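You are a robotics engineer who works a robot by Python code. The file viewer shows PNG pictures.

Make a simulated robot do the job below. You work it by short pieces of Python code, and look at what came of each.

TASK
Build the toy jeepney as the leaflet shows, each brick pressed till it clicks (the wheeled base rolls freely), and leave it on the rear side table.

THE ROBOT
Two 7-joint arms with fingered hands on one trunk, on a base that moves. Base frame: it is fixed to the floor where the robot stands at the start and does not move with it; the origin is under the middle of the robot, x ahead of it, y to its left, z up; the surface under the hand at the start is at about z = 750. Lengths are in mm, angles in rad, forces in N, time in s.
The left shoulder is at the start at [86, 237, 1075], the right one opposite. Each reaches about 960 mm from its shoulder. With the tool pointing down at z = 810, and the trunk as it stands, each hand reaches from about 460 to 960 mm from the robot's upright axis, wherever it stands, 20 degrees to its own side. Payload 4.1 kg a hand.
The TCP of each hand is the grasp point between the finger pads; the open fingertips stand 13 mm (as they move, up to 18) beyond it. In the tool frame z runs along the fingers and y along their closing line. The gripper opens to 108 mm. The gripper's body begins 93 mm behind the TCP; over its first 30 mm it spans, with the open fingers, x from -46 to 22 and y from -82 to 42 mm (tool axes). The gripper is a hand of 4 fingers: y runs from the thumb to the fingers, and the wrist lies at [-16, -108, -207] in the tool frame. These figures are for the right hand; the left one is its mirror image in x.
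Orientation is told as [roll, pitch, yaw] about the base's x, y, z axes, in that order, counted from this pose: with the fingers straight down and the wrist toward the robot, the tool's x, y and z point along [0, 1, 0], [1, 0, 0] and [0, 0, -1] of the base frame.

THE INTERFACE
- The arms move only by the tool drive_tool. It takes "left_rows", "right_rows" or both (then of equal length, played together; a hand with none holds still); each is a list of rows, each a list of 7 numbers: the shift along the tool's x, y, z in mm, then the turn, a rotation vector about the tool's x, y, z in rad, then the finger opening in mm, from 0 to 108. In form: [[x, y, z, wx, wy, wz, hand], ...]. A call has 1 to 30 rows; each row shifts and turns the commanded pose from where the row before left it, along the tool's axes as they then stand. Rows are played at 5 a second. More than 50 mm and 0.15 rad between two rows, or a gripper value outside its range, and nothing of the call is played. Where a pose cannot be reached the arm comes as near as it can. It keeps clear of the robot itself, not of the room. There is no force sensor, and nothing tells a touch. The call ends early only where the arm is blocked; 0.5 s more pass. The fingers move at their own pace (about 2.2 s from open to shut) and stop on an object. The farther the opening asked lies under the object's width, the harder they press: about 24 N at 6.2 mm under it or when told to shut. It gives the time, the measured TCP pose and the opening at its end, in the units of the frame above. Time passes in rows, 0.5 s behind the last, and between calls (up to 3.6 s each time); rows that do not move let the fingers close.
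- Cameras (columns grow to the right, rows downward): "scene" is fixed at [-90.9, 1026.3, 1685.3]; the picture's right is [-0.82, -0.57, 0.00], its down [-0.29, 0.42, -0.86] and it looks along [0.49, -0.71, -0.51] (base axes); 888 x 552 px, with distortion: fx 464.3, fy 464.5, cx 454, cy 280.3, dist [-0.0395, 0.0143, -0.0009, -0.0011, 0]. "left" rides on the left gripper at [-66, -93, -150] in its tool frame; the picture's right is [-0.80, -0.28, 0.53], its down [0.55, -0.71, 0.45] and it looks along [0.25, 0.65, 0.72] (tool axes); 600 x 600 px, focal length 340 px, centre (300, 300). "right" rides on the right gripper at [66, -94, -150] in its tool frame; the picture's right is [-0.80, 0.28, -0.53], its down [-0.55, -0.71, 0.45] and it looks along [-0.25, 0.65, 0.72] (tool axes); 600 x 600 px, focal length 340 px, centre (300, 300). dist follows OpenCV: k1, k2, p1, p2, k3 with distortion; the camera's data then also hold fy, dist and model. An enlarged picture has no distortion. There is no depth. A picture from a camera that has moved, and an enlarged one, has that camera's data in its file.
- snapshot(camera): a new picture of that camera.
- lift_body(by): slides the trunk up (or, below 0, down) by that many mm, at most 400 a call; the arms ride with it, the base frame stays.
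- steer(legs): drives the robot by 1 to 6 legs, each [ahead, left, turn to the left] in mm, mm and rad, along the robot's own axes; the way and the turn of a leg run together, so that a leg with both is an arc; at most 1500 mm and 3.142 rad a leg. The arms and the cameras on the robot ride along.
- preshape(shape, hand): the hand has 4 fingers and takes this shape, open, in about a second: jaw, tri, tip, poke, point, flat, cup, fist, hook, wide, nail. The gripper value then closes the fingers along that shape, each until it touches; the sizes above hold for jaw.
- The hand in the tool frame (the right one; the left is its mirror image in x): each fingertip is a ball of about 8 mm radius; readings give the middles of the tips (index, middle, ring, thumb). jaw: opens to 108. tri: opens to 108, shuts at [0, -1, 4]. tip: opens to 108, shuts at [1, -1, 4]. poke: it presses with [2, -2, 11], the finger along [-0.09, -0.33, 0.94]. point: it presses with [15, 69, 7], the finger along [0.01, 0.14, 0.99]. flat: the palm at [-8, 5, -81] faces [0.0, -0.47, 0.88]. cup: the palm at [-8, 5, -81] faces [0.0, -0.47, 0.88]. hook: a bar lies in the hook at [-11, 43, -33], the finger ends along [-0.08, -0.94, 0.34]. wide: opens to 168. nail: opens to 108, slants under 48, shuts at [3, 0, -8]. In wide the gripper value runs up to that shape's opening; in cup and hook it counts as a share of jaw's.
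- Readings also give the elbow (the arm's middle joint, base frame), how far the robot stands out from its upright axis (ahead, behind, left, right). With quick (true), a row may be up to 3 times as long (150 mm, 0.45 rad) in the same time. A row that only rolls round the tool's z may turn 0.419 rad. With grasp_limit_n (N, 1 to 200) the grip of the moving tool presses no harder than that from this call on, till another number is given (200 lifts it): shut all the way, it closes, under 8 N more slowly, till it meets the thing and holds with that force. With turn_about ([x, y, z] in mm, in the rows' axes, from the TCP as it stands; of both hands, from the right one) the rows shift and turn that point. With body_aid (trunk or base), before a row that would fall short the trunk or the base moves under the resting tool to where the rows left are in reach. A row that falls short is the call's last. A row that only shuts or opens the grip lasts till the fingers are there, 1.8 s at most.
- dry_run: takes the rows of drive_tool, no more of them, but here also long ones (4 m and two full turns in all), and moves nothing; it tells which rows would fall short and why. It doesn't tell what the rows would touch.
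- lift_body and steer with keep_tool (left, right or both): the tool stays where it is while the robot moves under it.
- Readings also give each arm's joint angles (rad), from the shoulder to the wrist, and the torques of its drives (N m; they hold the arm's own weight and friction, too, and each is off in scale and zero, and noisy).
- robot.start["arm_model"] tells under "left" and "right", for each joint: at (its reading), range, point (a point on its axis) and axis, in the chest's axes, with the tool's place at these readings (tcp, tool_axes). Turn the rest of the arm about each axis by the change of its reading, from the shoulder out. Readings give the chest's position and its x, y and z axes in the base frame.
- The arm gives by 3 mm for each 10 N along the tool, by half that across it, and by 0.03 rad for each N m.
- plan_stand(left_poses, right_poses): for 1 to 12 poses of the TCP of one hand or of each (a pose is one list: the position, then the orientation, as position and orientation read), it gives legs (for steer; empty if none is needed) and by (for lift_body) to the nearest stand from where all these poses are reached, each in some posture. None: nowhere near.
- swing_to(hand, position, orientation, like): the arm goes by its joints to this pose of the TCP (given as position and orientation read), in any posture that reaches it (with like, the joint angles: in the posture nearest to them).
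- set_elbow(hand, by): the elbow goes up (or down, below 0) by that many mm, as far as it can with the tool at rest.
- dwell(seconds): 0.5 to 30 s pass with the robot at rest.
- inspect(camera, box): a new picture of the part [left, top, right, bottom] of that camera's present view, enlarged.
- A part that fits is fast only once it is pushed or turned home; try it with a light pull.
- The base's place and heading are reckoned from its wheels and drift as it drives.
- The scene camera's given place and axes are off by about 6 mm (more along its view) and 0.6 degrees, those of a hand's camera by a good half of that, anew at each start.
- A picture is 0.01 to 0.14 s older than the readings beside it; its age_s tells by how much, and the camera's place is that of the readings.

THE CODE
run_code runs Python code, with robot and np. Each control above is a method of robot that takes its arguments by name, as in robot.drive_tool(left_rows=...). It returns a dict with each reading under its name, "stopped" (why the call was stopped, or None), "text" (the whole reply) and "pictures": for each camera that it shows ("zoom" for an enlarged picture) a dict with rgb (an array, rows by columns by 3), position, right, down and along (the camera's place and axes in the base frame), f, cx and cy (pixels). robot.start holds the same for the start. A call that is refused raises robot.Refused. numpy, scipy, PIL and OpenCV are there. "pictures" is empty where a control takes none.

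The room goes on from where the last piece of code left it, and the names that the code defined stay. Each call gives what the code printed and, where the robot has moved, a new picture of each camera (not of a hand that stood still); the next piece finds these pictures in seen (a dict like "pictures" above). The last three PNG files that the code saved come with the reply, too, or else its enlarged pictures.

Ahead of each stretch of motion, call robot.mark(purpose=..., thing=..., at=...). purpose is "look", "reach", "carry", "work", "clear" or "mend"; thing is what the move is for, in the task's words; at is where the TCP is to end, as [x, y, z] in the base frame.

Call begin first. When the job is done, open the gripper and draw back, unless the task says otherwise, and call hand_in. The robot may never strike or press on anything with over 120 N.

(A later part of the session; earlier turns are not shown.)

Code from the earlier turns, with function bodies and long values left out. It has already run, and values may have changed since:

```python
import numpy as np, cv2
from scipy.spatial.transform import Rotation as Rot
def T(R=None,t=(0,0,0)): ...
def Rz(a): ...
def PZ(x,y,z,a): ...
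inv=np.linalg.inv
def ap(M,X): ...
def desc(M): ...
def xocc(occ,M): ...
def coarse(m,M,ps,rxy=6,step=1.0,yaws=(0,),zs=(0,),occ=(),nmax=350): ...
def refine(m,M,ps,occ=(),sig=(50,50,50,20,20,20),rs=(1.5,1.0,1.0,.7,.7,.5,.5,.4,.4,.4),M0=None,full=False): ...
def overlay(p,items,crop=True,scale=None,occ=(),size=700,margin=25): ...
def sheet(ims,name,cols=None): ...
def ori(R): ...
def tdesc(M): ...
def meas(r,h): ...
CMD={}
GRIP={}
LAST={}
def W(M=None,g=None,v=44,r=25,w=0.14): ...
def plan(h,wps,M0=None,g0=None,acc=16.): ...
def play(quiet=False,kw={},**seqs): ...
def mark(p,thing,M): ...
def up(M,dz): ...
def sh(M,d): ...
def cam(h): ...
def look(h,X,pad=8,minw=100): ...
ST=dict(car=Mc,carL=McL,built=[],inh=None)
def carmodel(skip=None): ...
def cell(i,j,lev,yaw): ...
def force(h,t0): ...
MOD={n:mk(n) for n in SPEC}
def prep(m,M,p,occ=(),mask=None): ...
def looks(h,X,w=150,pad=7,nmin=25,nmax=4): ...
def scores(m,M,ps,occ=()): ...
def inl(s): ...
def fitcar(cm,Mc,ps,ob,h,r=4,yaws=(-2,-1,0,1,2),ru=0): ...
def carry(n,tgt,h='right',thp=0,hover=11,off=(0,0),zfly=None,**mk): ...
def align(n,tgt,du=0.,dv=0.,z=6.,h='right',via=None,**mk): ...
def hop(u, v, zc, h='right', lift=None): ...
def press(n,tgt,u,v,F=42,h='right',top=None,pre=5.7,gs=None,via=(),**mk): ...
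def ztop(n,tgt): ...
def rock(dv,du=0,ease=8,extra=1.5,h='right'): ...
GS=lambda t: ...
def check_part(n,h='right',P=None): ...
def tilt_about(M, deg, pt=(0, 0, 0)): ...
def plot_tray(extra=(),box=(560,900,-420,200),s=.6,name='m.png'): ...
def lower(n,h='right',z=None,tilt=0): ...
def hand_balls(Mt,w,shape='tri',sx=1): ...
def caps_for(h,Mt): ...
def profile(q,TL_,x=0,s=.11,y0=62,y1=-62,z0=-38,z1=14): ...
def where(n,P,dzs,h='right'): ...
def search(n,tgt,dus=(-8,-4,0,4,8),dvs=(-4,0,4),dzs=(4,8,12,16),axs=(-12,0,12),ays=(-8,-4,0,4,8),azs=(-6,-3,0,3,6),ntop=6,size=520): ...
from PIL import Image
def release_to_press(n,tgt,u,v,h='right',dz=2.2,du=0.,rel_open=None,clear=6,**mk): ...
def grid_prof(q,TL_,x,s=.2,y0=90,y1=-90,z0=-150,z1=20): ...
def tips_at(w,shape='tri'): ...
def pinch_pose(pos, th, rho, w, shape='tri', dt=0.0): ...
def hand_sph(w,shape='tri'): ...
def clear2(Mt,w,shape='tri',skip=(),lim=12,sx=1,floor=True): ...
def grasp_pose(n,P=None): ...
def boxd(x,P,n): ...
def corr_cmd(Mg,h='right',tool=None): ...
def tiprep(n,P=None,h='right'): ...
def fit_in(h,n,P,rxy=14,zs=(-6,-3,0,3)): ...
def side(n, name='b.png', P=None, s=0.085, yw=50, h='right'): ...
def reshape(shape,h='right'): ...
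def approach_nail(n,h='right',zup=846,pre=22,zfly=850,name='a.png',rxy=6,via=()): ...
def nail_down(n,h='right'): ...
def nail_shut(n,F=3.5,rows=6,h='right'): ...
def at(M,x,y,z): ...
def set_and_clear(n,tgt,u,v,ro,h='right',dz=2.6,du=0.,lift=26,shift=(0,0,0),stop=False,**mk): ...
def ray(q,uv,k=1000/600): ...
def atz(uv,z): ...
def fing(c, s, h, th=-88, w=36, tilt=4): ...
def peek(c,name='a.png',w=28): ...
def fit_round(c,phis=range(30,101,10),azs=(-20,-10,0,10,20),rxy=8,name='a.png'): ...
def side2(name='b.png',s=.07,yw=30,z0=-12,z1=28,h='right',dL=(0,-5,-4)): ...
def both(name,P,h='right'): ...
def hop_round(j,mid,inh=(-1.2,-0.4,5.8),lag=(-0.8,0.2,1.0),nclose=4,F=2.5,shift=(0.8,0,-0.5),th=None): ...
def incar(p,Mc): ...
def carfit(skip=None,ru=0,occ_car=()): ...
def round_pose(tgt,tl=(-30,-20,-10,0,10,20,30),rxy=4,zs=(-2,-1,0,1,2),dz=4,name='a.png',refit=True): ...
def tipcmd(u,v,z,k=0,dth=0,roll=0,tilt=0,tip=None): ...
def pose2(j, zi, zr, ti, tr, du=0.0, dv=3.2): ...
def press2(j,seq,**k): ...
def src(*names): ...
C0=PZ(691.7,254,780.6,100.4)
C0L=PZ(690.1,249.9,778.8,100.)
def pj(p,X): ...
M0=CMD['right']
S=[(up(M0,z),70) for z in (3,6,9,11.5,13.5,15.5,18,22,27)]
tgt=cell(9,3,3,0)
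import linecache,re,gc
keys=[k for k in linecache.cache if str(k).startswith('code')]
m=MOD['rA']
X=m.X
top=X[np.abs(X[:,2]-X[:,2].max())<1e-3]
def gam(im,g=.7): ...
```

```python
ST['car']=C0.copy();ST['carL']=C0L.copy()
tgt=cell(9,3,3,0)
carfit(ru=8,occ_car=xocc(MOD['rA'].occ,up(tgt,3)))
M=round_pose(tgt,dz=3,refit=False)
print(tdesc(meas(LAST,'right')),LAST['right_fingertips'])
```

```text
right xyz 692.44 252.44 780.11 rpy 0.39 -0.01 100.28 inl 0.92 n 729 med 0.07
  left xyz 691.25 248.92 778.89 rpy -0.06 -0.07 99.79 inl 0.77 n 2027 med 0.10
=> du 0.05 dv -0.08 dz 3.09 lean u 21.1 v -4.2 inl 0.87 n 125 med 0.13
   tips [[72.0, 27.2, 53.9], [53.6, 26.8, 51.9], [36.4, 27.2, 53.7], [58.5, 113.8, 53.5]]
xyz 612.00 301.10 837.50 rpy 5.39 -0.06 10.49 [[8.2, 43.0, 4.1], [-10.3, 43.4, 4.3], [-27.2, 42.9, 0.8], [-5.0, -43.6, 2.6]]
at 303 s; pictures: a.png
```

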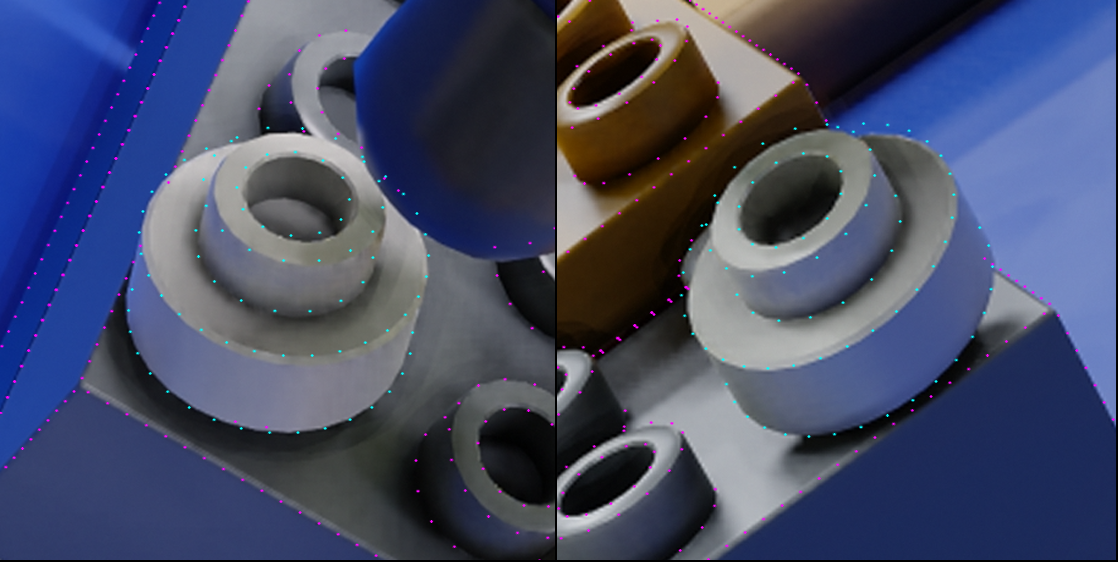

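```python
az=np.arctan2(M[1,2],M[0,2]);print(np.degrees(az))
def ballat(r,z,j=3,az=az,tip=None,**k):
    return tipcmd(72+r*np.cos(az),(j-1.5)*16+r*np.sin(az),19.2+z,tip=tip,**k)
tip0=np.array([1.,43.,0.])
H=ballat(24,9,tip=tip0)
mark('mend','white round plate',H)
M1=up(CMD['right'],8)
reshape('nail')
print(LAST['right_fingertips'])
H1=ballat(26,36,tip=tip0)
play(right=plan('right',[W(H1,76),W(ballat(24,12,tip=tip0),70)]))
print(LAST['right_fingertips'])
carfit(ru=0,occ_car=xocc(MOD['rA'].occ,up(tgt,3)))
M=round_pose(tgt,dz=3,refit=False,tl=(-10,0,10,20,30))
```

```text
-11.584499716103988
[[0.1, 61.0, 3.2], [-10.1, -3.9, -49.0], [-27.1, -7.4, -55.6], [-7.2, -61.4, 1.8]]
t305.9 right 5 rows: xyz 612.90 332.00 812.30 rpy -0.06 0.06 10.54 | lag [-1.2 -0.5  2. ] [-0.07  0.05  0.27] grip 71.7
[[-0.3, 41.1, 3.5], [-9.6, -3.8, -50.9], [-27.4, -6.9, -60.3], [-3.7, -42.4, 3.3]]
  right xyz 692.67 251.75 782.24 rpy 0.30 0.20 100.21 inl 0.77 n 578 med 0.10
  left xyz 691.26 249.00 778.98 rpy -0.06 -0.06 99.86 inl 0.83 n 1728 med 0.11
=> du -0.16 dv -0.77 dz 1.86 lean u 15.7 v -6.2 inl 0.78 n 54 med 0.11
   tips [[92.8, 22.6, 27.9], [83.2, 67.7, 82.0], [65.3, 70.8, 91.3], [89.0, 106.1, 27.6]]
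at 306 s; pictures: scene, right, a.png
```

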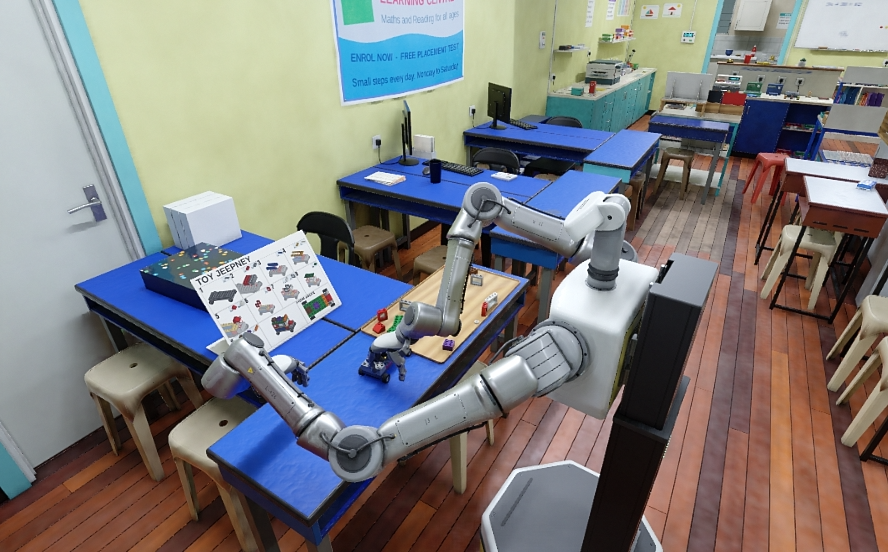

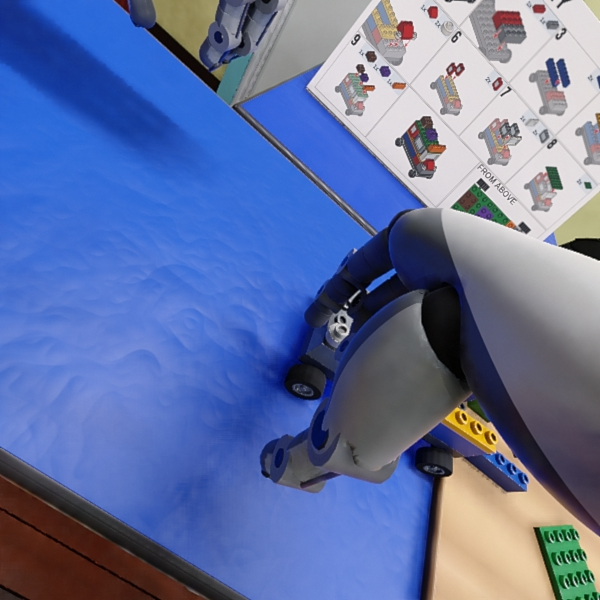

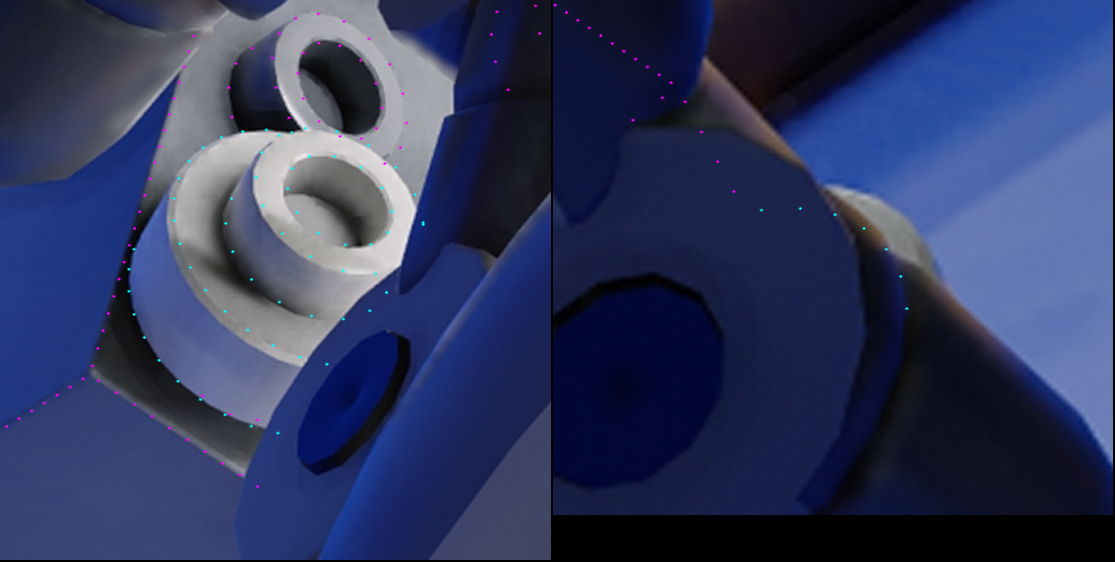

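```python
Mr0=T(Rot.from_euler('xy',[4.2,21.1],degrees=True).as_matrix(),tgt[:3,3]+(0.05,-0.08,3.09))
def carfit_r(extra=None,M0=None,ru=0,name='a.png',focus=None,occ_car=()):
    cm=carmodel()
    if extra is not None: cm.join(MOD['rA'],extra)
    Mc=ST['car'] if M0 is None else M0;c=cam('right');c['h']='right';ob=xocc(occ_car,Mc) if len(occ_car) else []
    X=ap(Mc,cm.X[prep(cm,Mc,c,ob)]);PS=looks('right',X,pad=7+ru,w=120)
    f=tgt if focus is None else focus
    pz=look('right',ap(Mc@f,np.array([[a,b,c] for a in(-22,22) for b in(-22,22) for c in(-8,17)])),1,minw=30);PS=PS+[pz]
    M=Mc
    if ru: M,sc=coarse(cm,Mc,PS,rxy=ru,step=1.,zs=(-1,0,1),occ=ob)
    M,info=refine(cm,M,PS,occ=ob,sig=(20,20,20,.15,.15,.5),rs=(1.5,1,1,.7,.7,.5,.4,.4))
    ST['car']=ST['Mc']=M;ST['tool']=c['tool'];print(desc(M),info)
    b=ap(inv(M)@ST['tool'],LAST['right_fingertips'])[0];print('ball',np.round(b,2),'rel',np.round(b-f[:3,3],2))
    sheet([overlay(pz,[(cm,M)],size=700)],name);return b
b=carfit_r(Mr0,PZ(692.5,252.3,781,100.25),ru=3)
```

```text
xyz 693.64 251.54 781.05 rpy 0.22 0.03 100.35 inl 0.67 n 907 med 0.10
ball [93.36 23.24 28.8 ] rel [21.36 -0.76  9.6 ]
at 306 s; pictures: a.png
```

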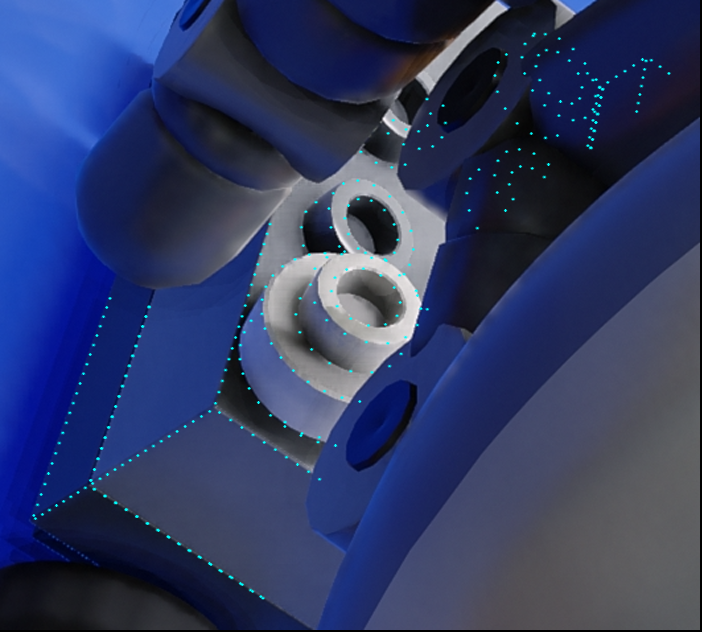

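```python
def nudge(d,n=2,g=None,h='right'):
    dw=ST['car'][:3,:3]@np.array(d,float);M0=CMD[h];g=GRIP[h] if g is None else g
    S=[(sh(M0,dw*(k+1)/n),g) for k in range(n)];play(**{h:S})
mark('mend','white round plate',sh(CMD['right'],ST['car'][:3,:3]@np.array([-4.6,-2.7,-2.8])))
nudge((-4.6,-2.7,-2.8),3)
b=carfit_r(Mr0,ru=2)
```

```text
t306.9 right 3 rows: xyz 616.80 328.30 808.90 rpy 0.06 0.06 10.54 | lag [-0.8 -0.2  1.4] [0.05 0.07 0.27] grip 70.0
xyz 692.43 252.76 781.56 rpy 0.25 0.07 100.27 inl 0.68 n 949 med 0.10
ball [88.4  18.55 24.3 ] rel [16.4  -5.45  5.1 ]
at 307 s; pictures: scene, right, a.png
```

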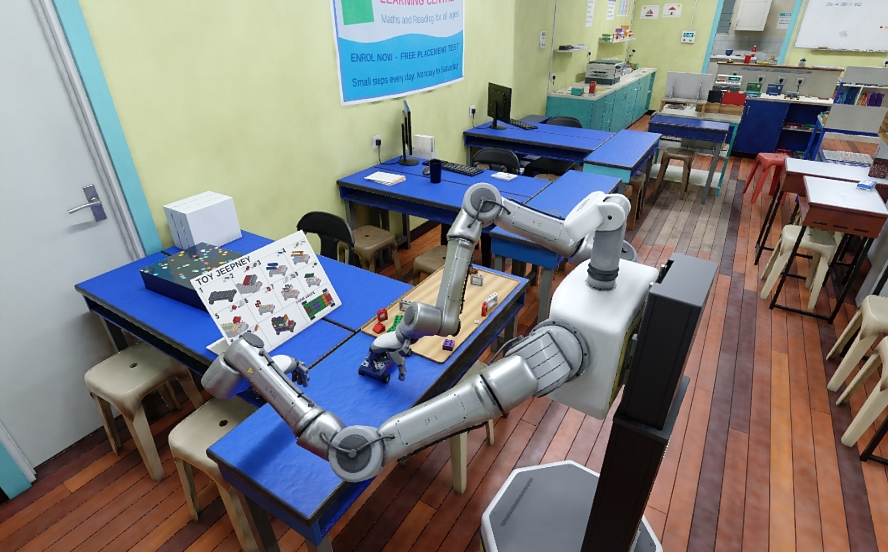

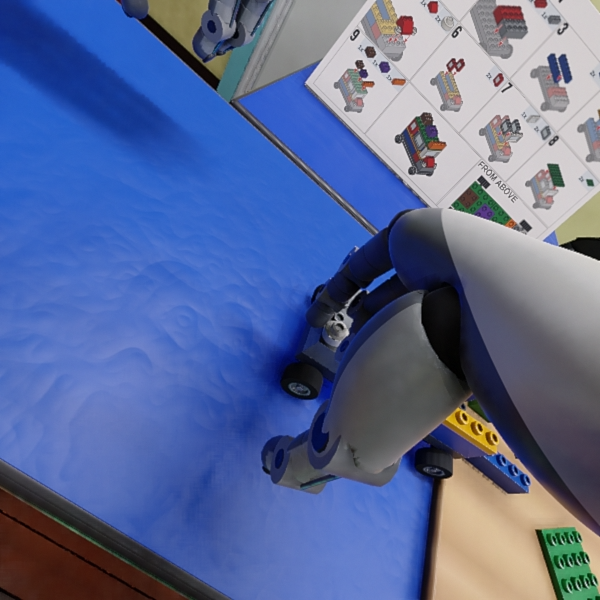

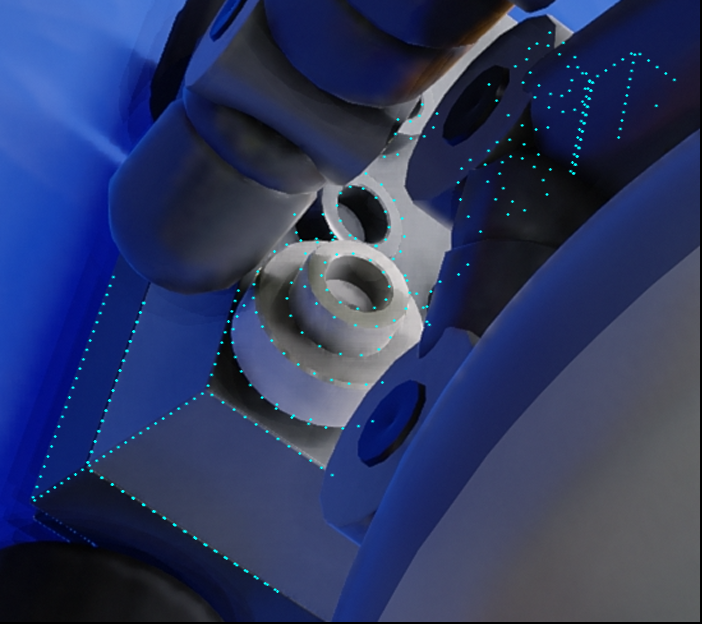

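```python
def path(ds,g=None,h='right'):
    M0=CMD[h];g=GRIP[h] if g is None else g;S=[];d=np.zeros(3)
    for e in ds:
        d=d+e;S.append((sh(M0,ST['car'][:3,:3]@d),g))
    play(**{h:S})
path([(-1.4,0.4,0),(-0.5,0.2,1.2),(-0.5,0.1,1.3)])
b=carfit_r(None,ru=2,occ_car=xocc(MOD['rA'].occ,up(tgt,3)))
```

```text
t307.7 right 3 rows: xyz 616.70 326.80 810.10 rpy 0.06 0.06 10.54 | lag [-0.6  0.8  0.1] [0.05 0.07 0.27] grip 70.0
xyz 692.93 251.06 781.85 rpy 0.26 -0.06 100.24 inl 0.65 n 865 med 0.07
ball [86.81 17.96 26.13] rel [14.81 -6.04  6.93]
at 308 s; pictures: scene, a.png
```

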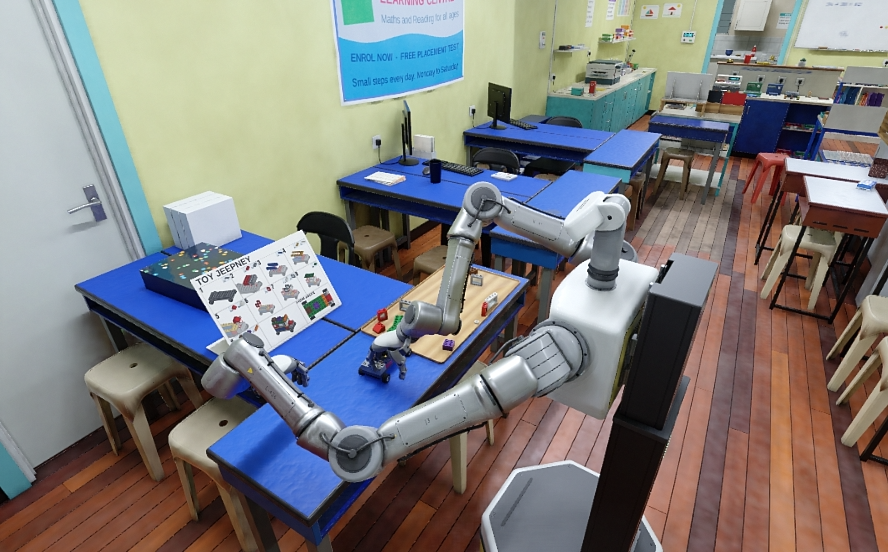

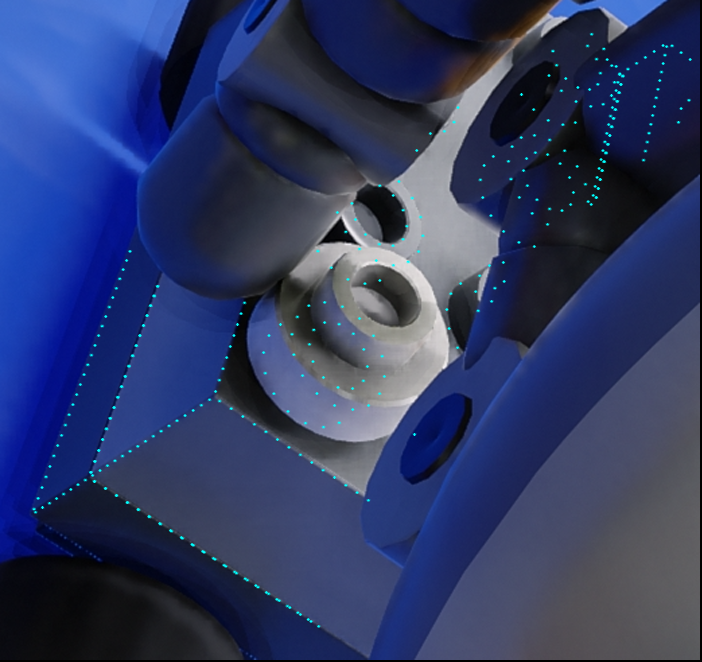

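```python
def round1(M0,name='a.png',tg=None):
    tg=tgt if tg is None else tg
    m=MOD['rA'];X=ap(tg,np.array([[a,b,c] for a in(-13,13) for b in(-13,13) for c in(0,17)]))
    p=incar(look('right',ap(ST['car'],X),1,minw=30),ST['car']);p['caps']=[(c,r*.8) for c,r in p['caps']];res=[]
    for lu in(-10,0,10,20,28):
        for lv in(-20,-10,0,10,20):
            M=T(Rot.from_euler('xy',[-lv,lu],degrees=True).as_matrix(),M0[:3,3]);M,sc=coarse(m,M,[p],rxy=2,step=.5,zs=(0,))
            res.append((sc,M))
    res.sort(key=lambda b:-b[0]);out=[]
    for sc,M in res[:8]:
        M,info=refine(m,M,[p],sig=(20,20,.02,20,20,20),rs=(1,.7,.7,.5,.5,.4,.4,.3));out.append((scores(m,M,[p]),M,info))
    out.sort(key=lambda b:-b[0])
    for sc,M,info in out[:3]:
        a=M[:3,2];print('%.3f du %.2f dv %.2f dz %.2f lean u %.1f v %.1f'%(sc,*(M[:3,3]-tg[:3,3]),np.degrees(np.arcsin(a[0])),np.degrees(np.arcsin(a[1]))),info)
    M=out[0][1];sheet([overlay(p,[(m,M)],size=700)],name);return M
M=round1(up(tgt,3.3))
```

```text
0.441 du 0.26 dv 0.43 dz 3.30 lean u 11.4 v -5.1 inl 0.81 n 62 med 0.08
0.412 du 0.07 dv -0.07 dz 3.30 lean u 11.9 v -0.2 inl 0.81 n 64 med 0.07
0.408 du -0.12 dv -0.17 dz 3.30 lean u 15.3 v 0.7 inl 0.82 n 64 med 0.11
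at 308 s; pictures: a.png
```

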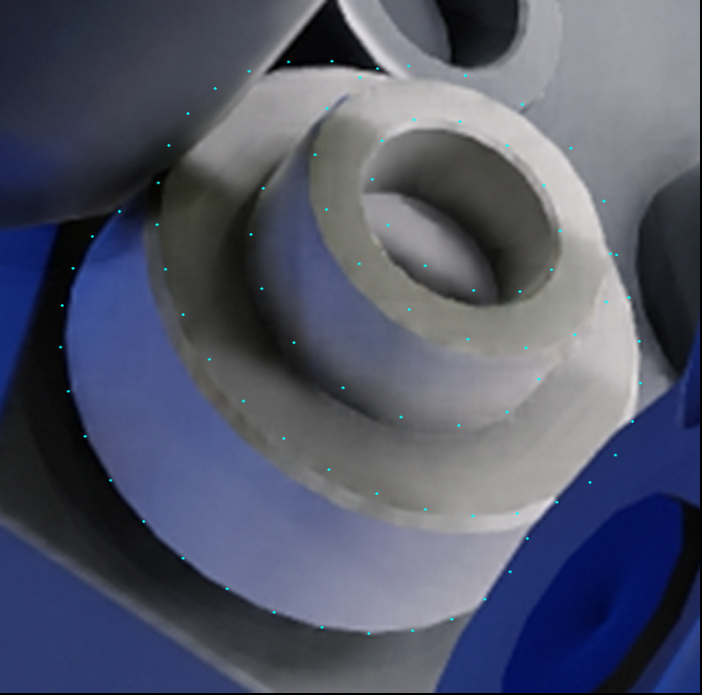

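```python
path([(-0.4,0.15,0.8),(-0.4,0.15,0.8)])
b=carfit_r(None,ru=2,occ_car=xocc(MOD['rA'].occ,up(tgt,3)),name='b.png')
M=round1(up(tgt,3.6))
```

```text
t308.4 right 2 rows: xyz 616.00 324.70 811.80 rpy 0.06 0.06 10.66 | lag [-1.2 -0.5  0.2] [0.05 0.07 0.38] grip 70.4
xyz 692.82 252.85 780.80 rpy 0.31 -0.24 100.24 inl 0.64 n 887 med 0.07
ball [86.31 18.36 27.02] rel [14.31 -5.64  7.82]
0.454 du 0.24 dv 0.73 dz 3.60 lean u 11.3 v -5.8 inl 0.78 n 62 med 0.08
0.445 du -0.07 dv 0.16 dz 3.60 lean u 15.6 v -1.2 inl 0.86 n 63 med 0.09
0.433 du 0.09 dv 0.23 dz 3.60 lean u 12.1 v -0.3 inl 0.86 n 64 med 0.09
at 309 s; pictures: scene, b.png, a.png
```

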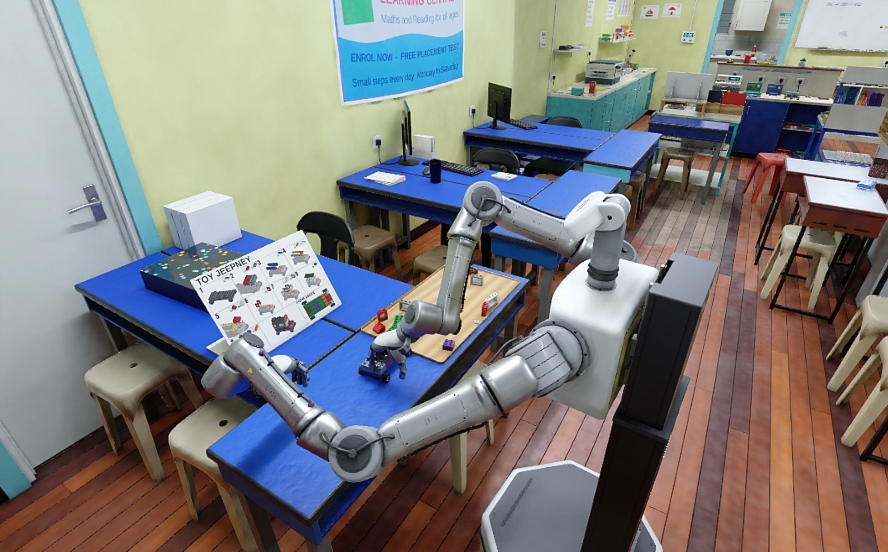

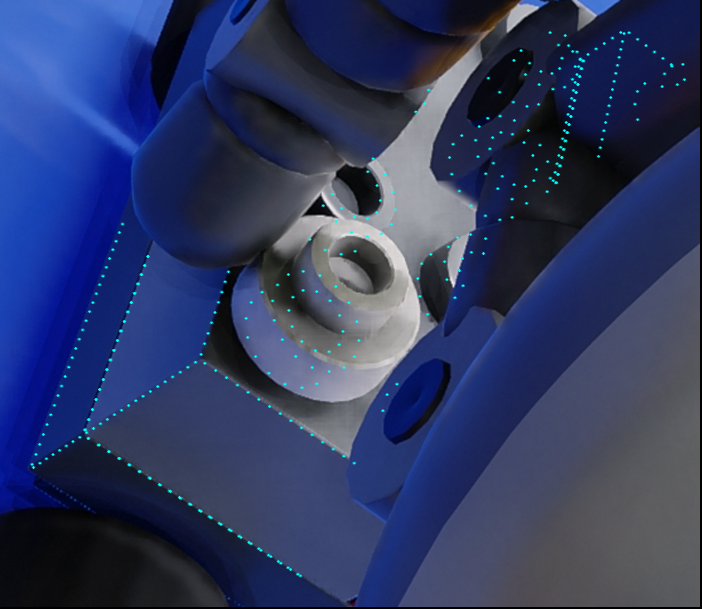

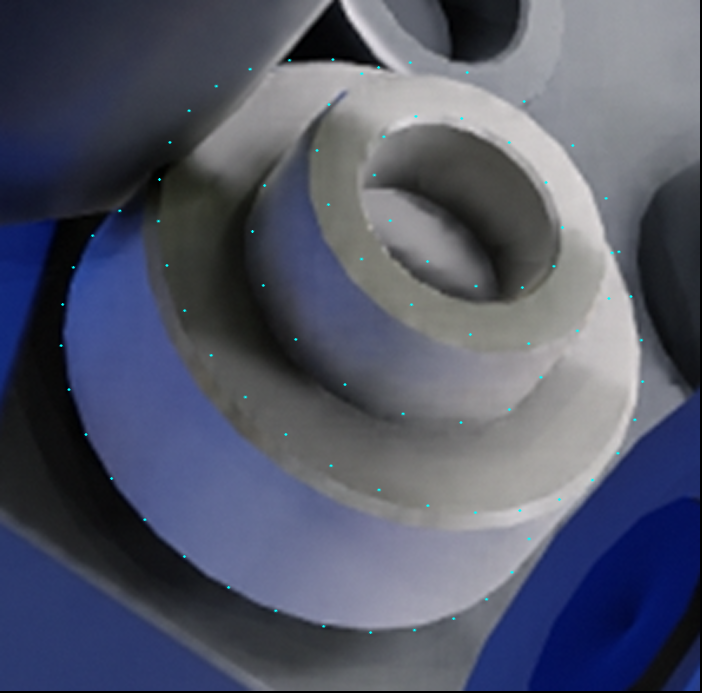

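```python
def carL(ru=0,occ_car=()):
    cm=carmodel();Mc=ST['carL'];ob=xocc(occ_car,Mc) if len(occ_car) else [];c=cam('left');c['h']='left'
    X=ap(Mc,cm.X[prep(cm,Mc,c,ob)]);PS=looks('left',X,pad=7+ru);caps=caps_for('right',cam('right')['tool'])
    for q in PS: q['own']=q['caps'];q['caps']=q['own']+[(ap(Mc@inv(ST['car']),c_),r_) for c_,r_ in caps]
    M,info,sd,A=fitcar(cm,Mc,PS,ob,'left',4,(-2,-1,0,1,2),ru);ST['carL']=M;print('  left',desc(M),info)
carL(occ_car=xocc(MOD['rA'].occ,up(tgt,3)))
X=ap(tgt,np.array([[a,b,c] for a in(-25,25) for b in(-25,25) for c in(-5,22)]))
q=look('left',ap(ST['carL'],X),1,minw=30)
pS=robot.snapshot(camera='scene')['pictures']['scene']
def pj2(p,X):
    X=np.atleast_2d(X)-np.array(p['position']);z=X@np.array(p['along']);return np.c_[p['cx']+p['f']*(X@np.array(p['right']))/z,p['cy']+p['f']*(X@np.array(p['down']))/z]
def scene_zoom(P,w=22,off=(2,0)):
    c=pj2(pS,P)[0]+off
    return robot.inspect(camera='scene',box=[int(c[0]-w),int(c[1]-w*.8),int(c[0]+w),int(c[1]+w*.8)])['pictures']['zoom']['rgb']
zz=scene_zoom(ap(ST['car'],tgt[:3,3]))
sheet([gam(q['rgb']),cv2.resize(gam(zz),(750,600))],'a.png')
```

```text
left xyz 690.93 248.06 779.55 rpy 0.59 -0.33 100.05 inl 0.74 n 1612 med 0.11
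at 309 s; pictures: a.png
```

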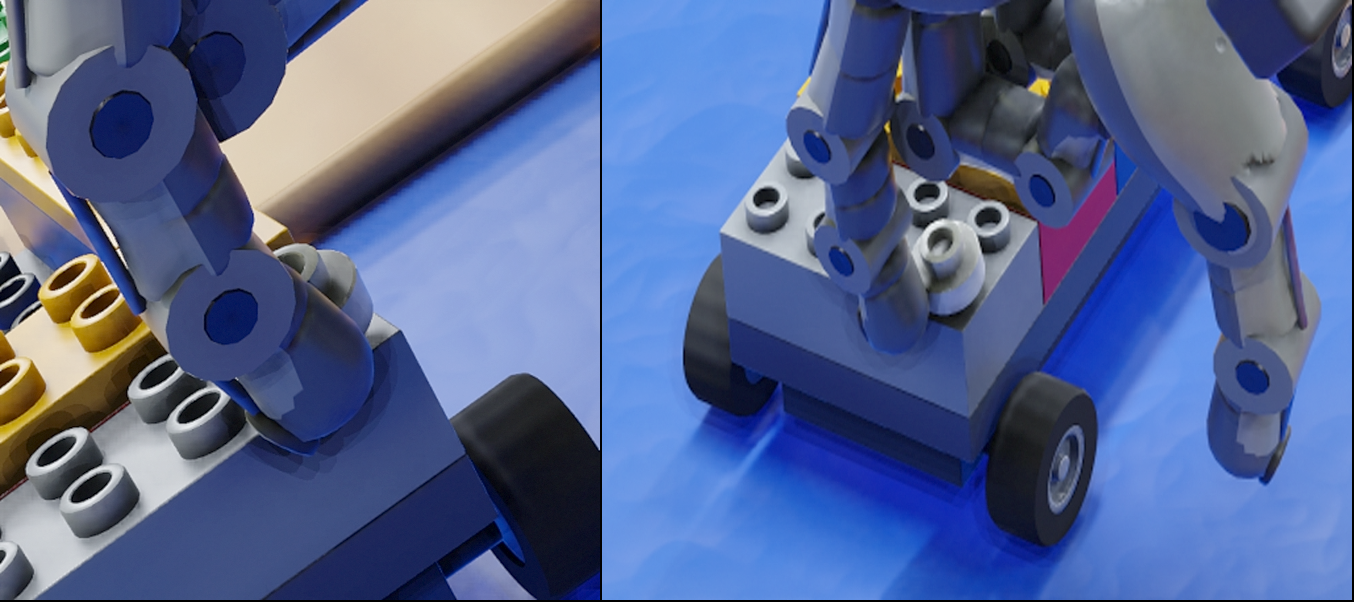

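```python
path([(-0.6,0.2,0.3),(-0.6,0.2,0.3)])
oc=xocc(MOD['rA'].occ,up(tgt,3))
b=carfit_r(None,ru=2,occ_car=oc,name='b.png')
M=round1(up(tgt,3.6));carL(occ_car=oc)
```

```text
t309.3 right 2 rows: xyz 616.00 324.00 813.80 rpy 0.06 0.06 10.66 | lag [-1.   0.1  1.6] [0.05 0.07 0.38] grip 70.4
xyz 694.47 250.39 779.49 rpy 0.43 -0.43 99.57 inl 0.60 n 874 med 0.10
ball [86.98 21.35 29.78] rel [14.98 -2.65 10.58]
0.474 du -0.83 dv -0.01 dz 3.60 lean u 12.4 v -2.9 inl 0.90 n 63 med 0.06
0.430 du -0.95 dv -0.11 dz 3.60 lean u 15.0 v -1.7 inl 0.87 n 63 med 0.09
0.421 du -0.74 dv -0.20 dz 3.60 lean u 10.8 v -0.1 inl 0.82 n 64 med 0.08
  left xyz 691.77 243.30 780.25 rpy 0.81 -0.57 100.08 inl 0.66 n 1707 med 0.12
at 309 s; pictures: scene, b.png, a.png
```

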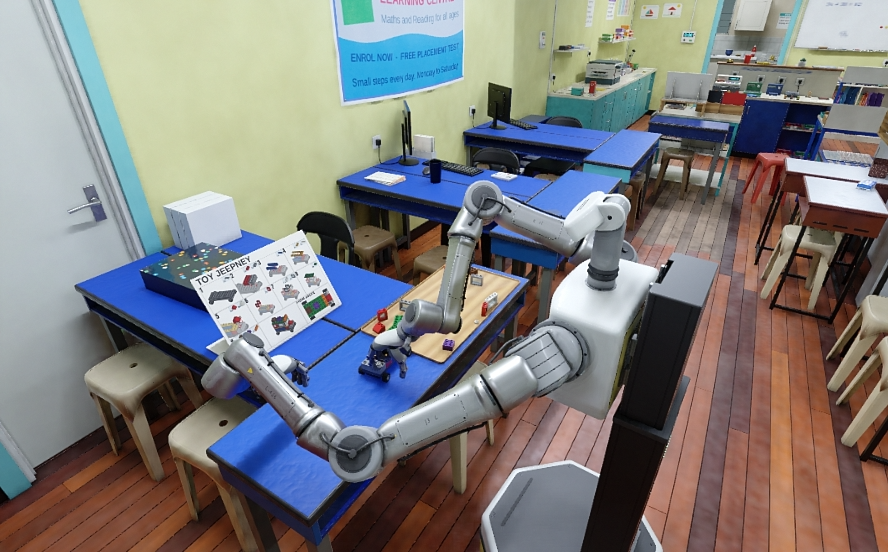

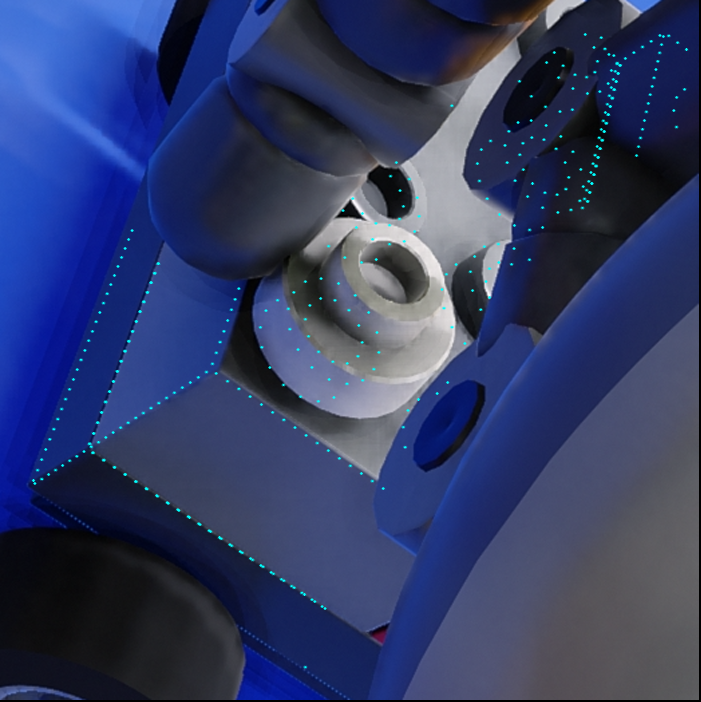

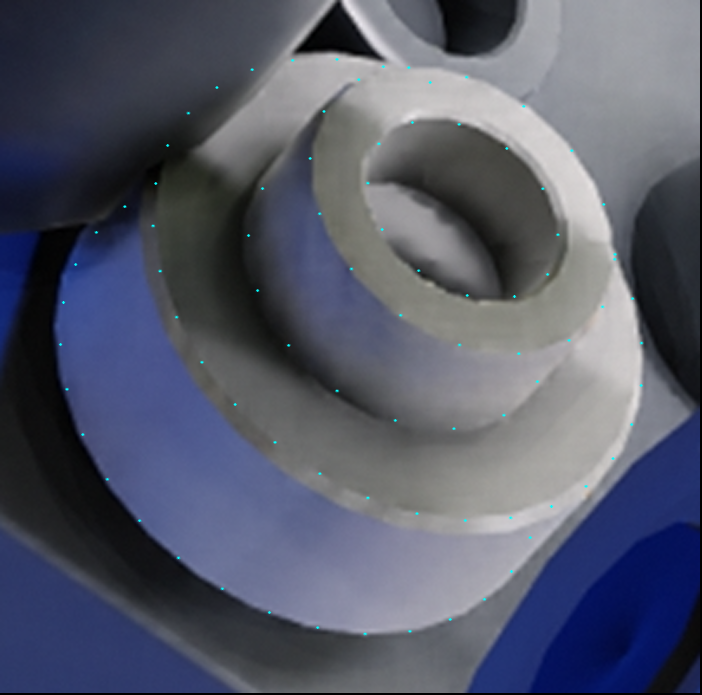

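```python
X=ap(tgt,np.array([[a,b,c] for a in(-25,25) for b in(-25,25) for c in(-5,22)]))
CLprev=T(Rot.from_euler('xyz',[0.59,-0.33,100.05],degrees=True).as_matrix(),(690.93,248.06,779.55))
qn=look('left',ap(CLprev,X),1,minw=30)
zn=scene_zoom(ap(PZ(692.82,252.85,780.8,100.24),tgt[:3,3]))
def anag(a,b):
    A=cv2.cvtColor(gam(a),cv2.COLOR_RGB2GRAY);B=cv2.cvtColor(gam(b),cv2.COLOR_RGB2GRAY);return np.dstack([A,B,B])
print(q['cx'],qn['cx'],q['cy'],qn['cy'],q['f'],qn['f'],zz.shape,zn.shape)
sheet([anag(q['rgb'],qn['rgb']),cv2.resize(anag(zz,zn),(750,600))],'a.png')
sheet([gam(qn['rgb']),cv2.resize(gam(zn),(750,600))],'b.png')
caps=caps_for('right',cam('right')['tool']);Ci=inv(ST['car'])
for c_,r_ in caps[:3]: print(np.shape(c_),r_)
print(len(caps))
```

```text
-426.3 -426.3 1334.2 1334.2 2680.3 2680.3 (549, 888, 3) (549, 888, 3)
(3,) 9.0
(3,) 8.5
(3,) 8
21
at 309 s; pictures: a.png, b.png
```

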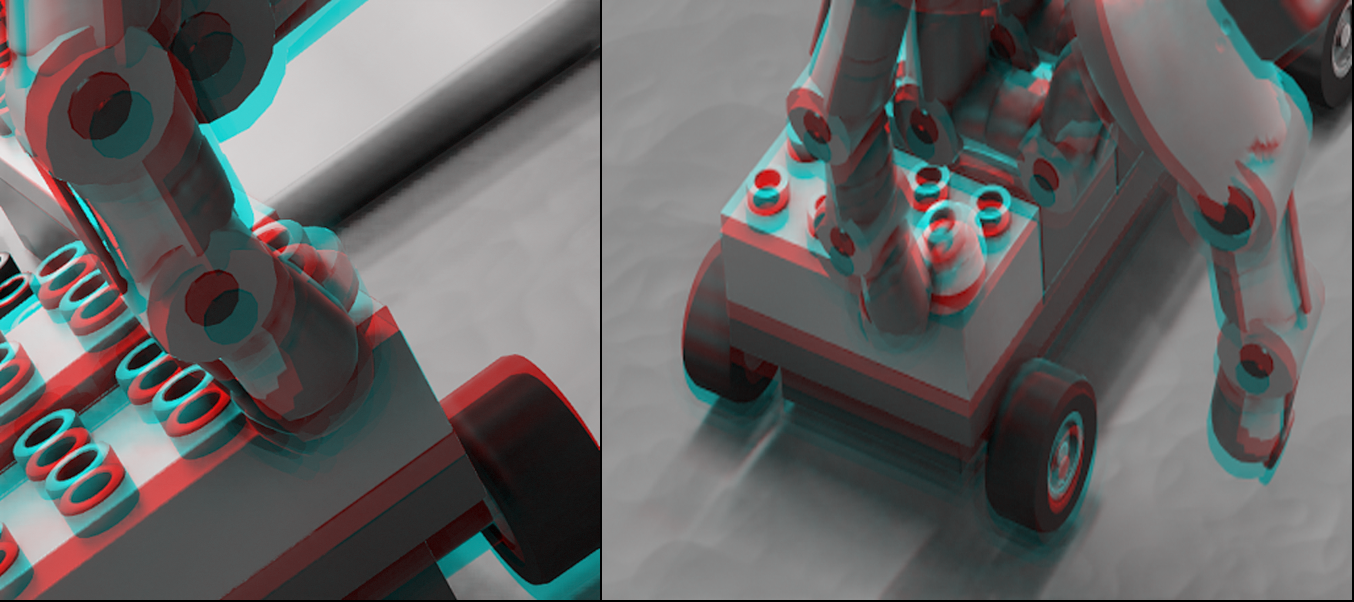

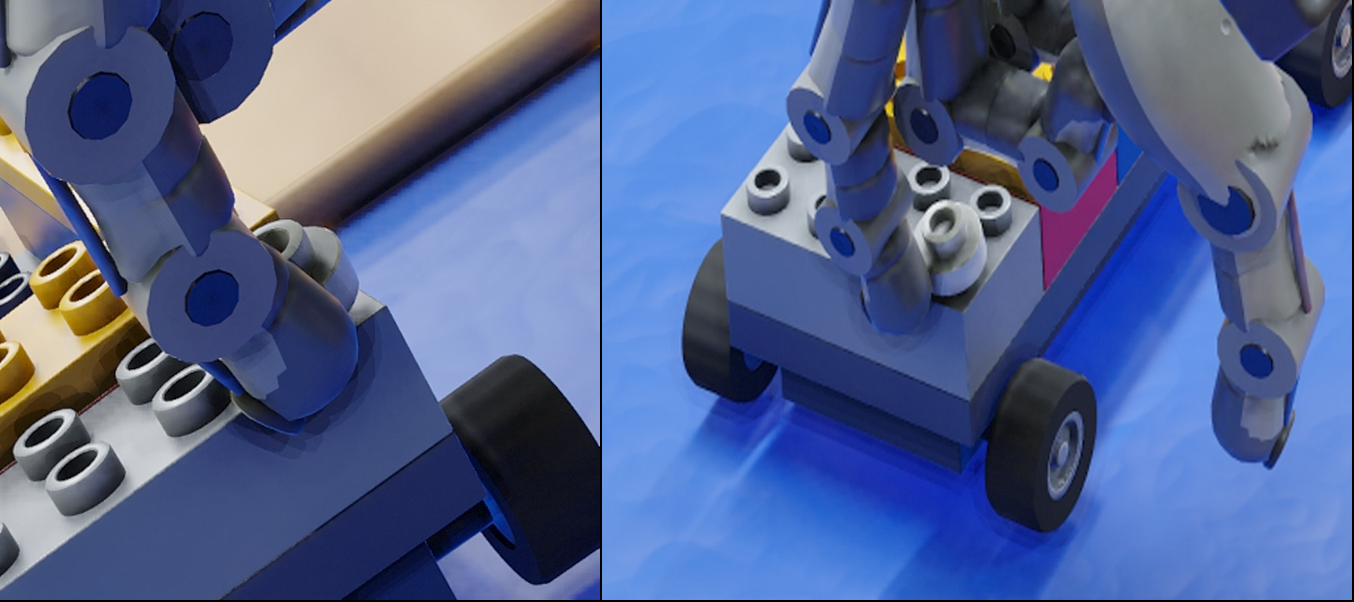

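```python
X=ap(tgt,np.array([[a,b,c] for a in(4,24) for b in(-20,6) for c in(-6,14)]))
qn=look('left',ap(CLprev,X),1,minw=30)
zn=scene_zoom(ap(PZ(692.82,252.85,780.8,100.24),tgt[:3,3]+(10,-5,5)),w=9,off=(1.5,1))
sheet([gam(qn['rgb'],.5),cv2.resize(gam(zn,.5),(900,556))],'b.png')
print(force('right',ST['t0']))
zw=scene_zoom(ap(PZ(692.82,252.85,780.8,100.24),(-66,45,-20)),w=20)
Image.fromarray(gam(zw)).save('a.png')
```

```text
[-5.9  0.3  4.1]
at 309 s; pictures: b.png, a.png
```

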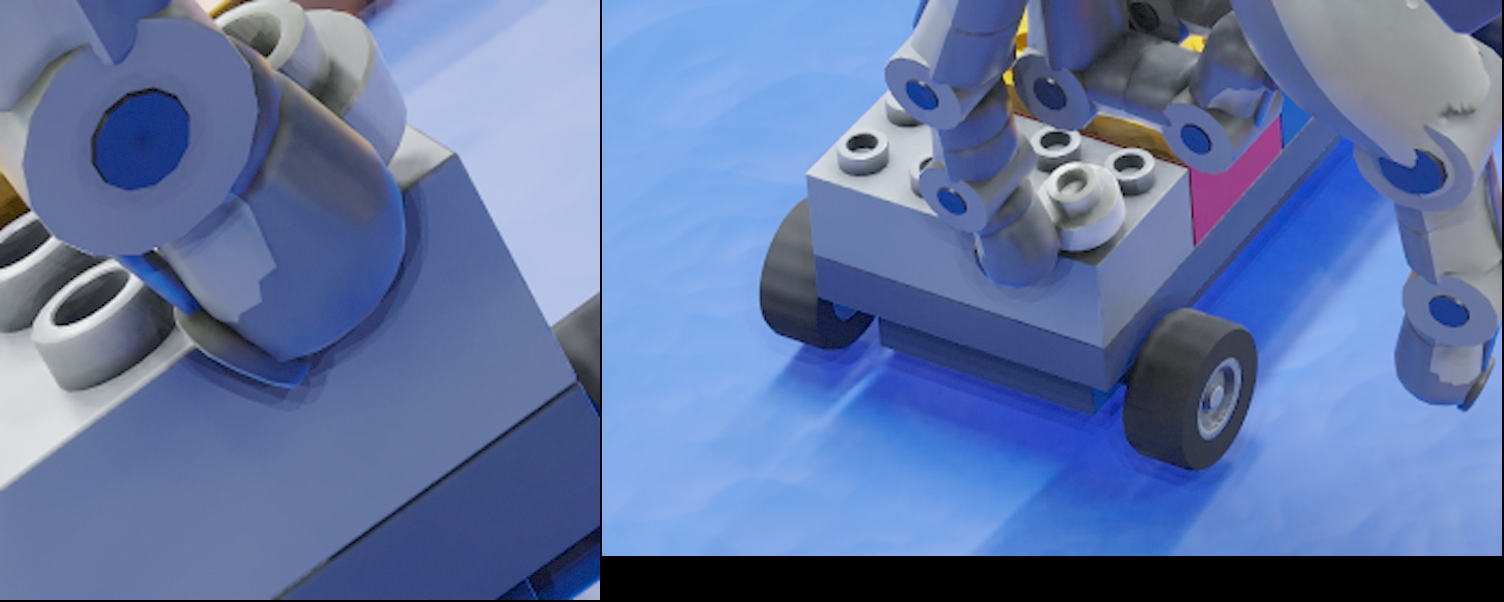

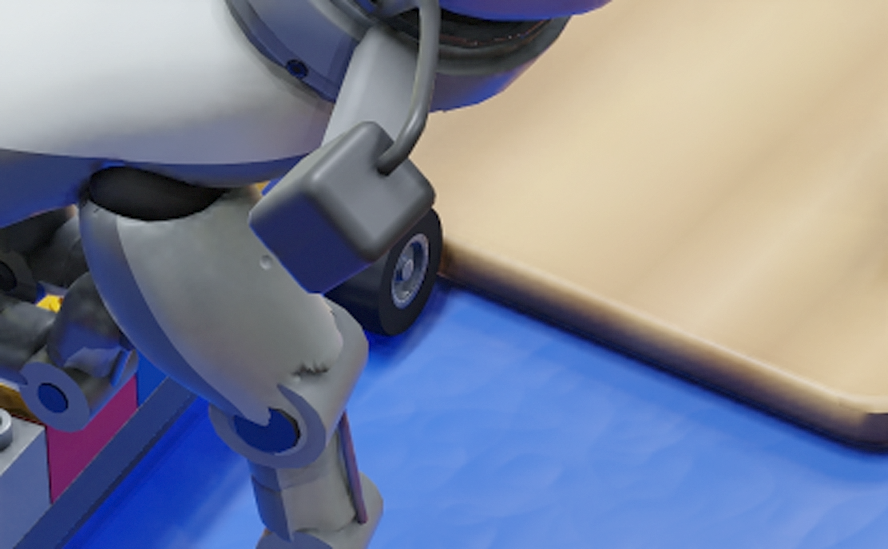

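```python
Cf=PZ(692.6,251.5,780.8,100.25);ST['car']=ST['Mc']=Cf.copy()
tipi=np.array(LAST['right_fingertips'])[0]
def about_tip(M0,d,dth,tip=tipi):
    P=ap(M0,tip)+Cf[:3,:3]@np.array(d,float);N=M0.copy();N[:3,:3]=Rz(dth)@M0[:3,:3];N[:3,3]=P-N[:3,:3]@tip;return N
M0=CMD['right']
S=[(about_tip(M0,d,a),70) for d,a in[((0.3,0,-1.2),0),((0.8,0,-2.4),0),((2.0,0.3,-3.0),3),((3.0,1,-3.2),10),((3.5,1.5,-3.2),17.5),((3.5,2,-3.2),25),((3.5,2,-3.2),30)]]
mark('mend','white round plate',S[-1][0])
play(right=S)
b=carfit_r(None,ru=3,occ_car=oc,name='b.png')
ST['carL']=PZ(691.2,248.,779,99.85);carL(occ_car=oc)
M=round1(up(tgt,3.4))
```

```text
t311.2 right 7 rows: xyz 622.00 307.10 810.30 rpy -0.46 0.23 40.68 | lag [-1.9  0.2  1.3] [-0.5  -0.12  0.4 ] grip 70.3
xyz 691.94 253.20 780.88 rpy -0.20 0.14 101.62 inl 0.80 n 2454 med 0.11
ball [87.27 18.35 26.05] rel [15.27 -5.65  6.85]
  left xyz 689.87 249.14 778.93 rpy -0.29 -0.09 101.45 inl 0.82 n 1695 med 0.09
0.472 du 0.07 dv 0.61 dz 3.40 lean u 14.6 v -1.5 inl 0.88 n 60 med 0.09
0.455 du 0.10 dv 0.68 dz 3.40 lean u 13.7 v -2.2 inl 0.84 n 60 med 0.07
0.434 du 0.03 dv 0.93 dz 3.40 lean u 14.8 v -4.3 inl 0.86 n 60 med 0.09
at 311 s; pictures: scene, right, b.png, a.png
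```

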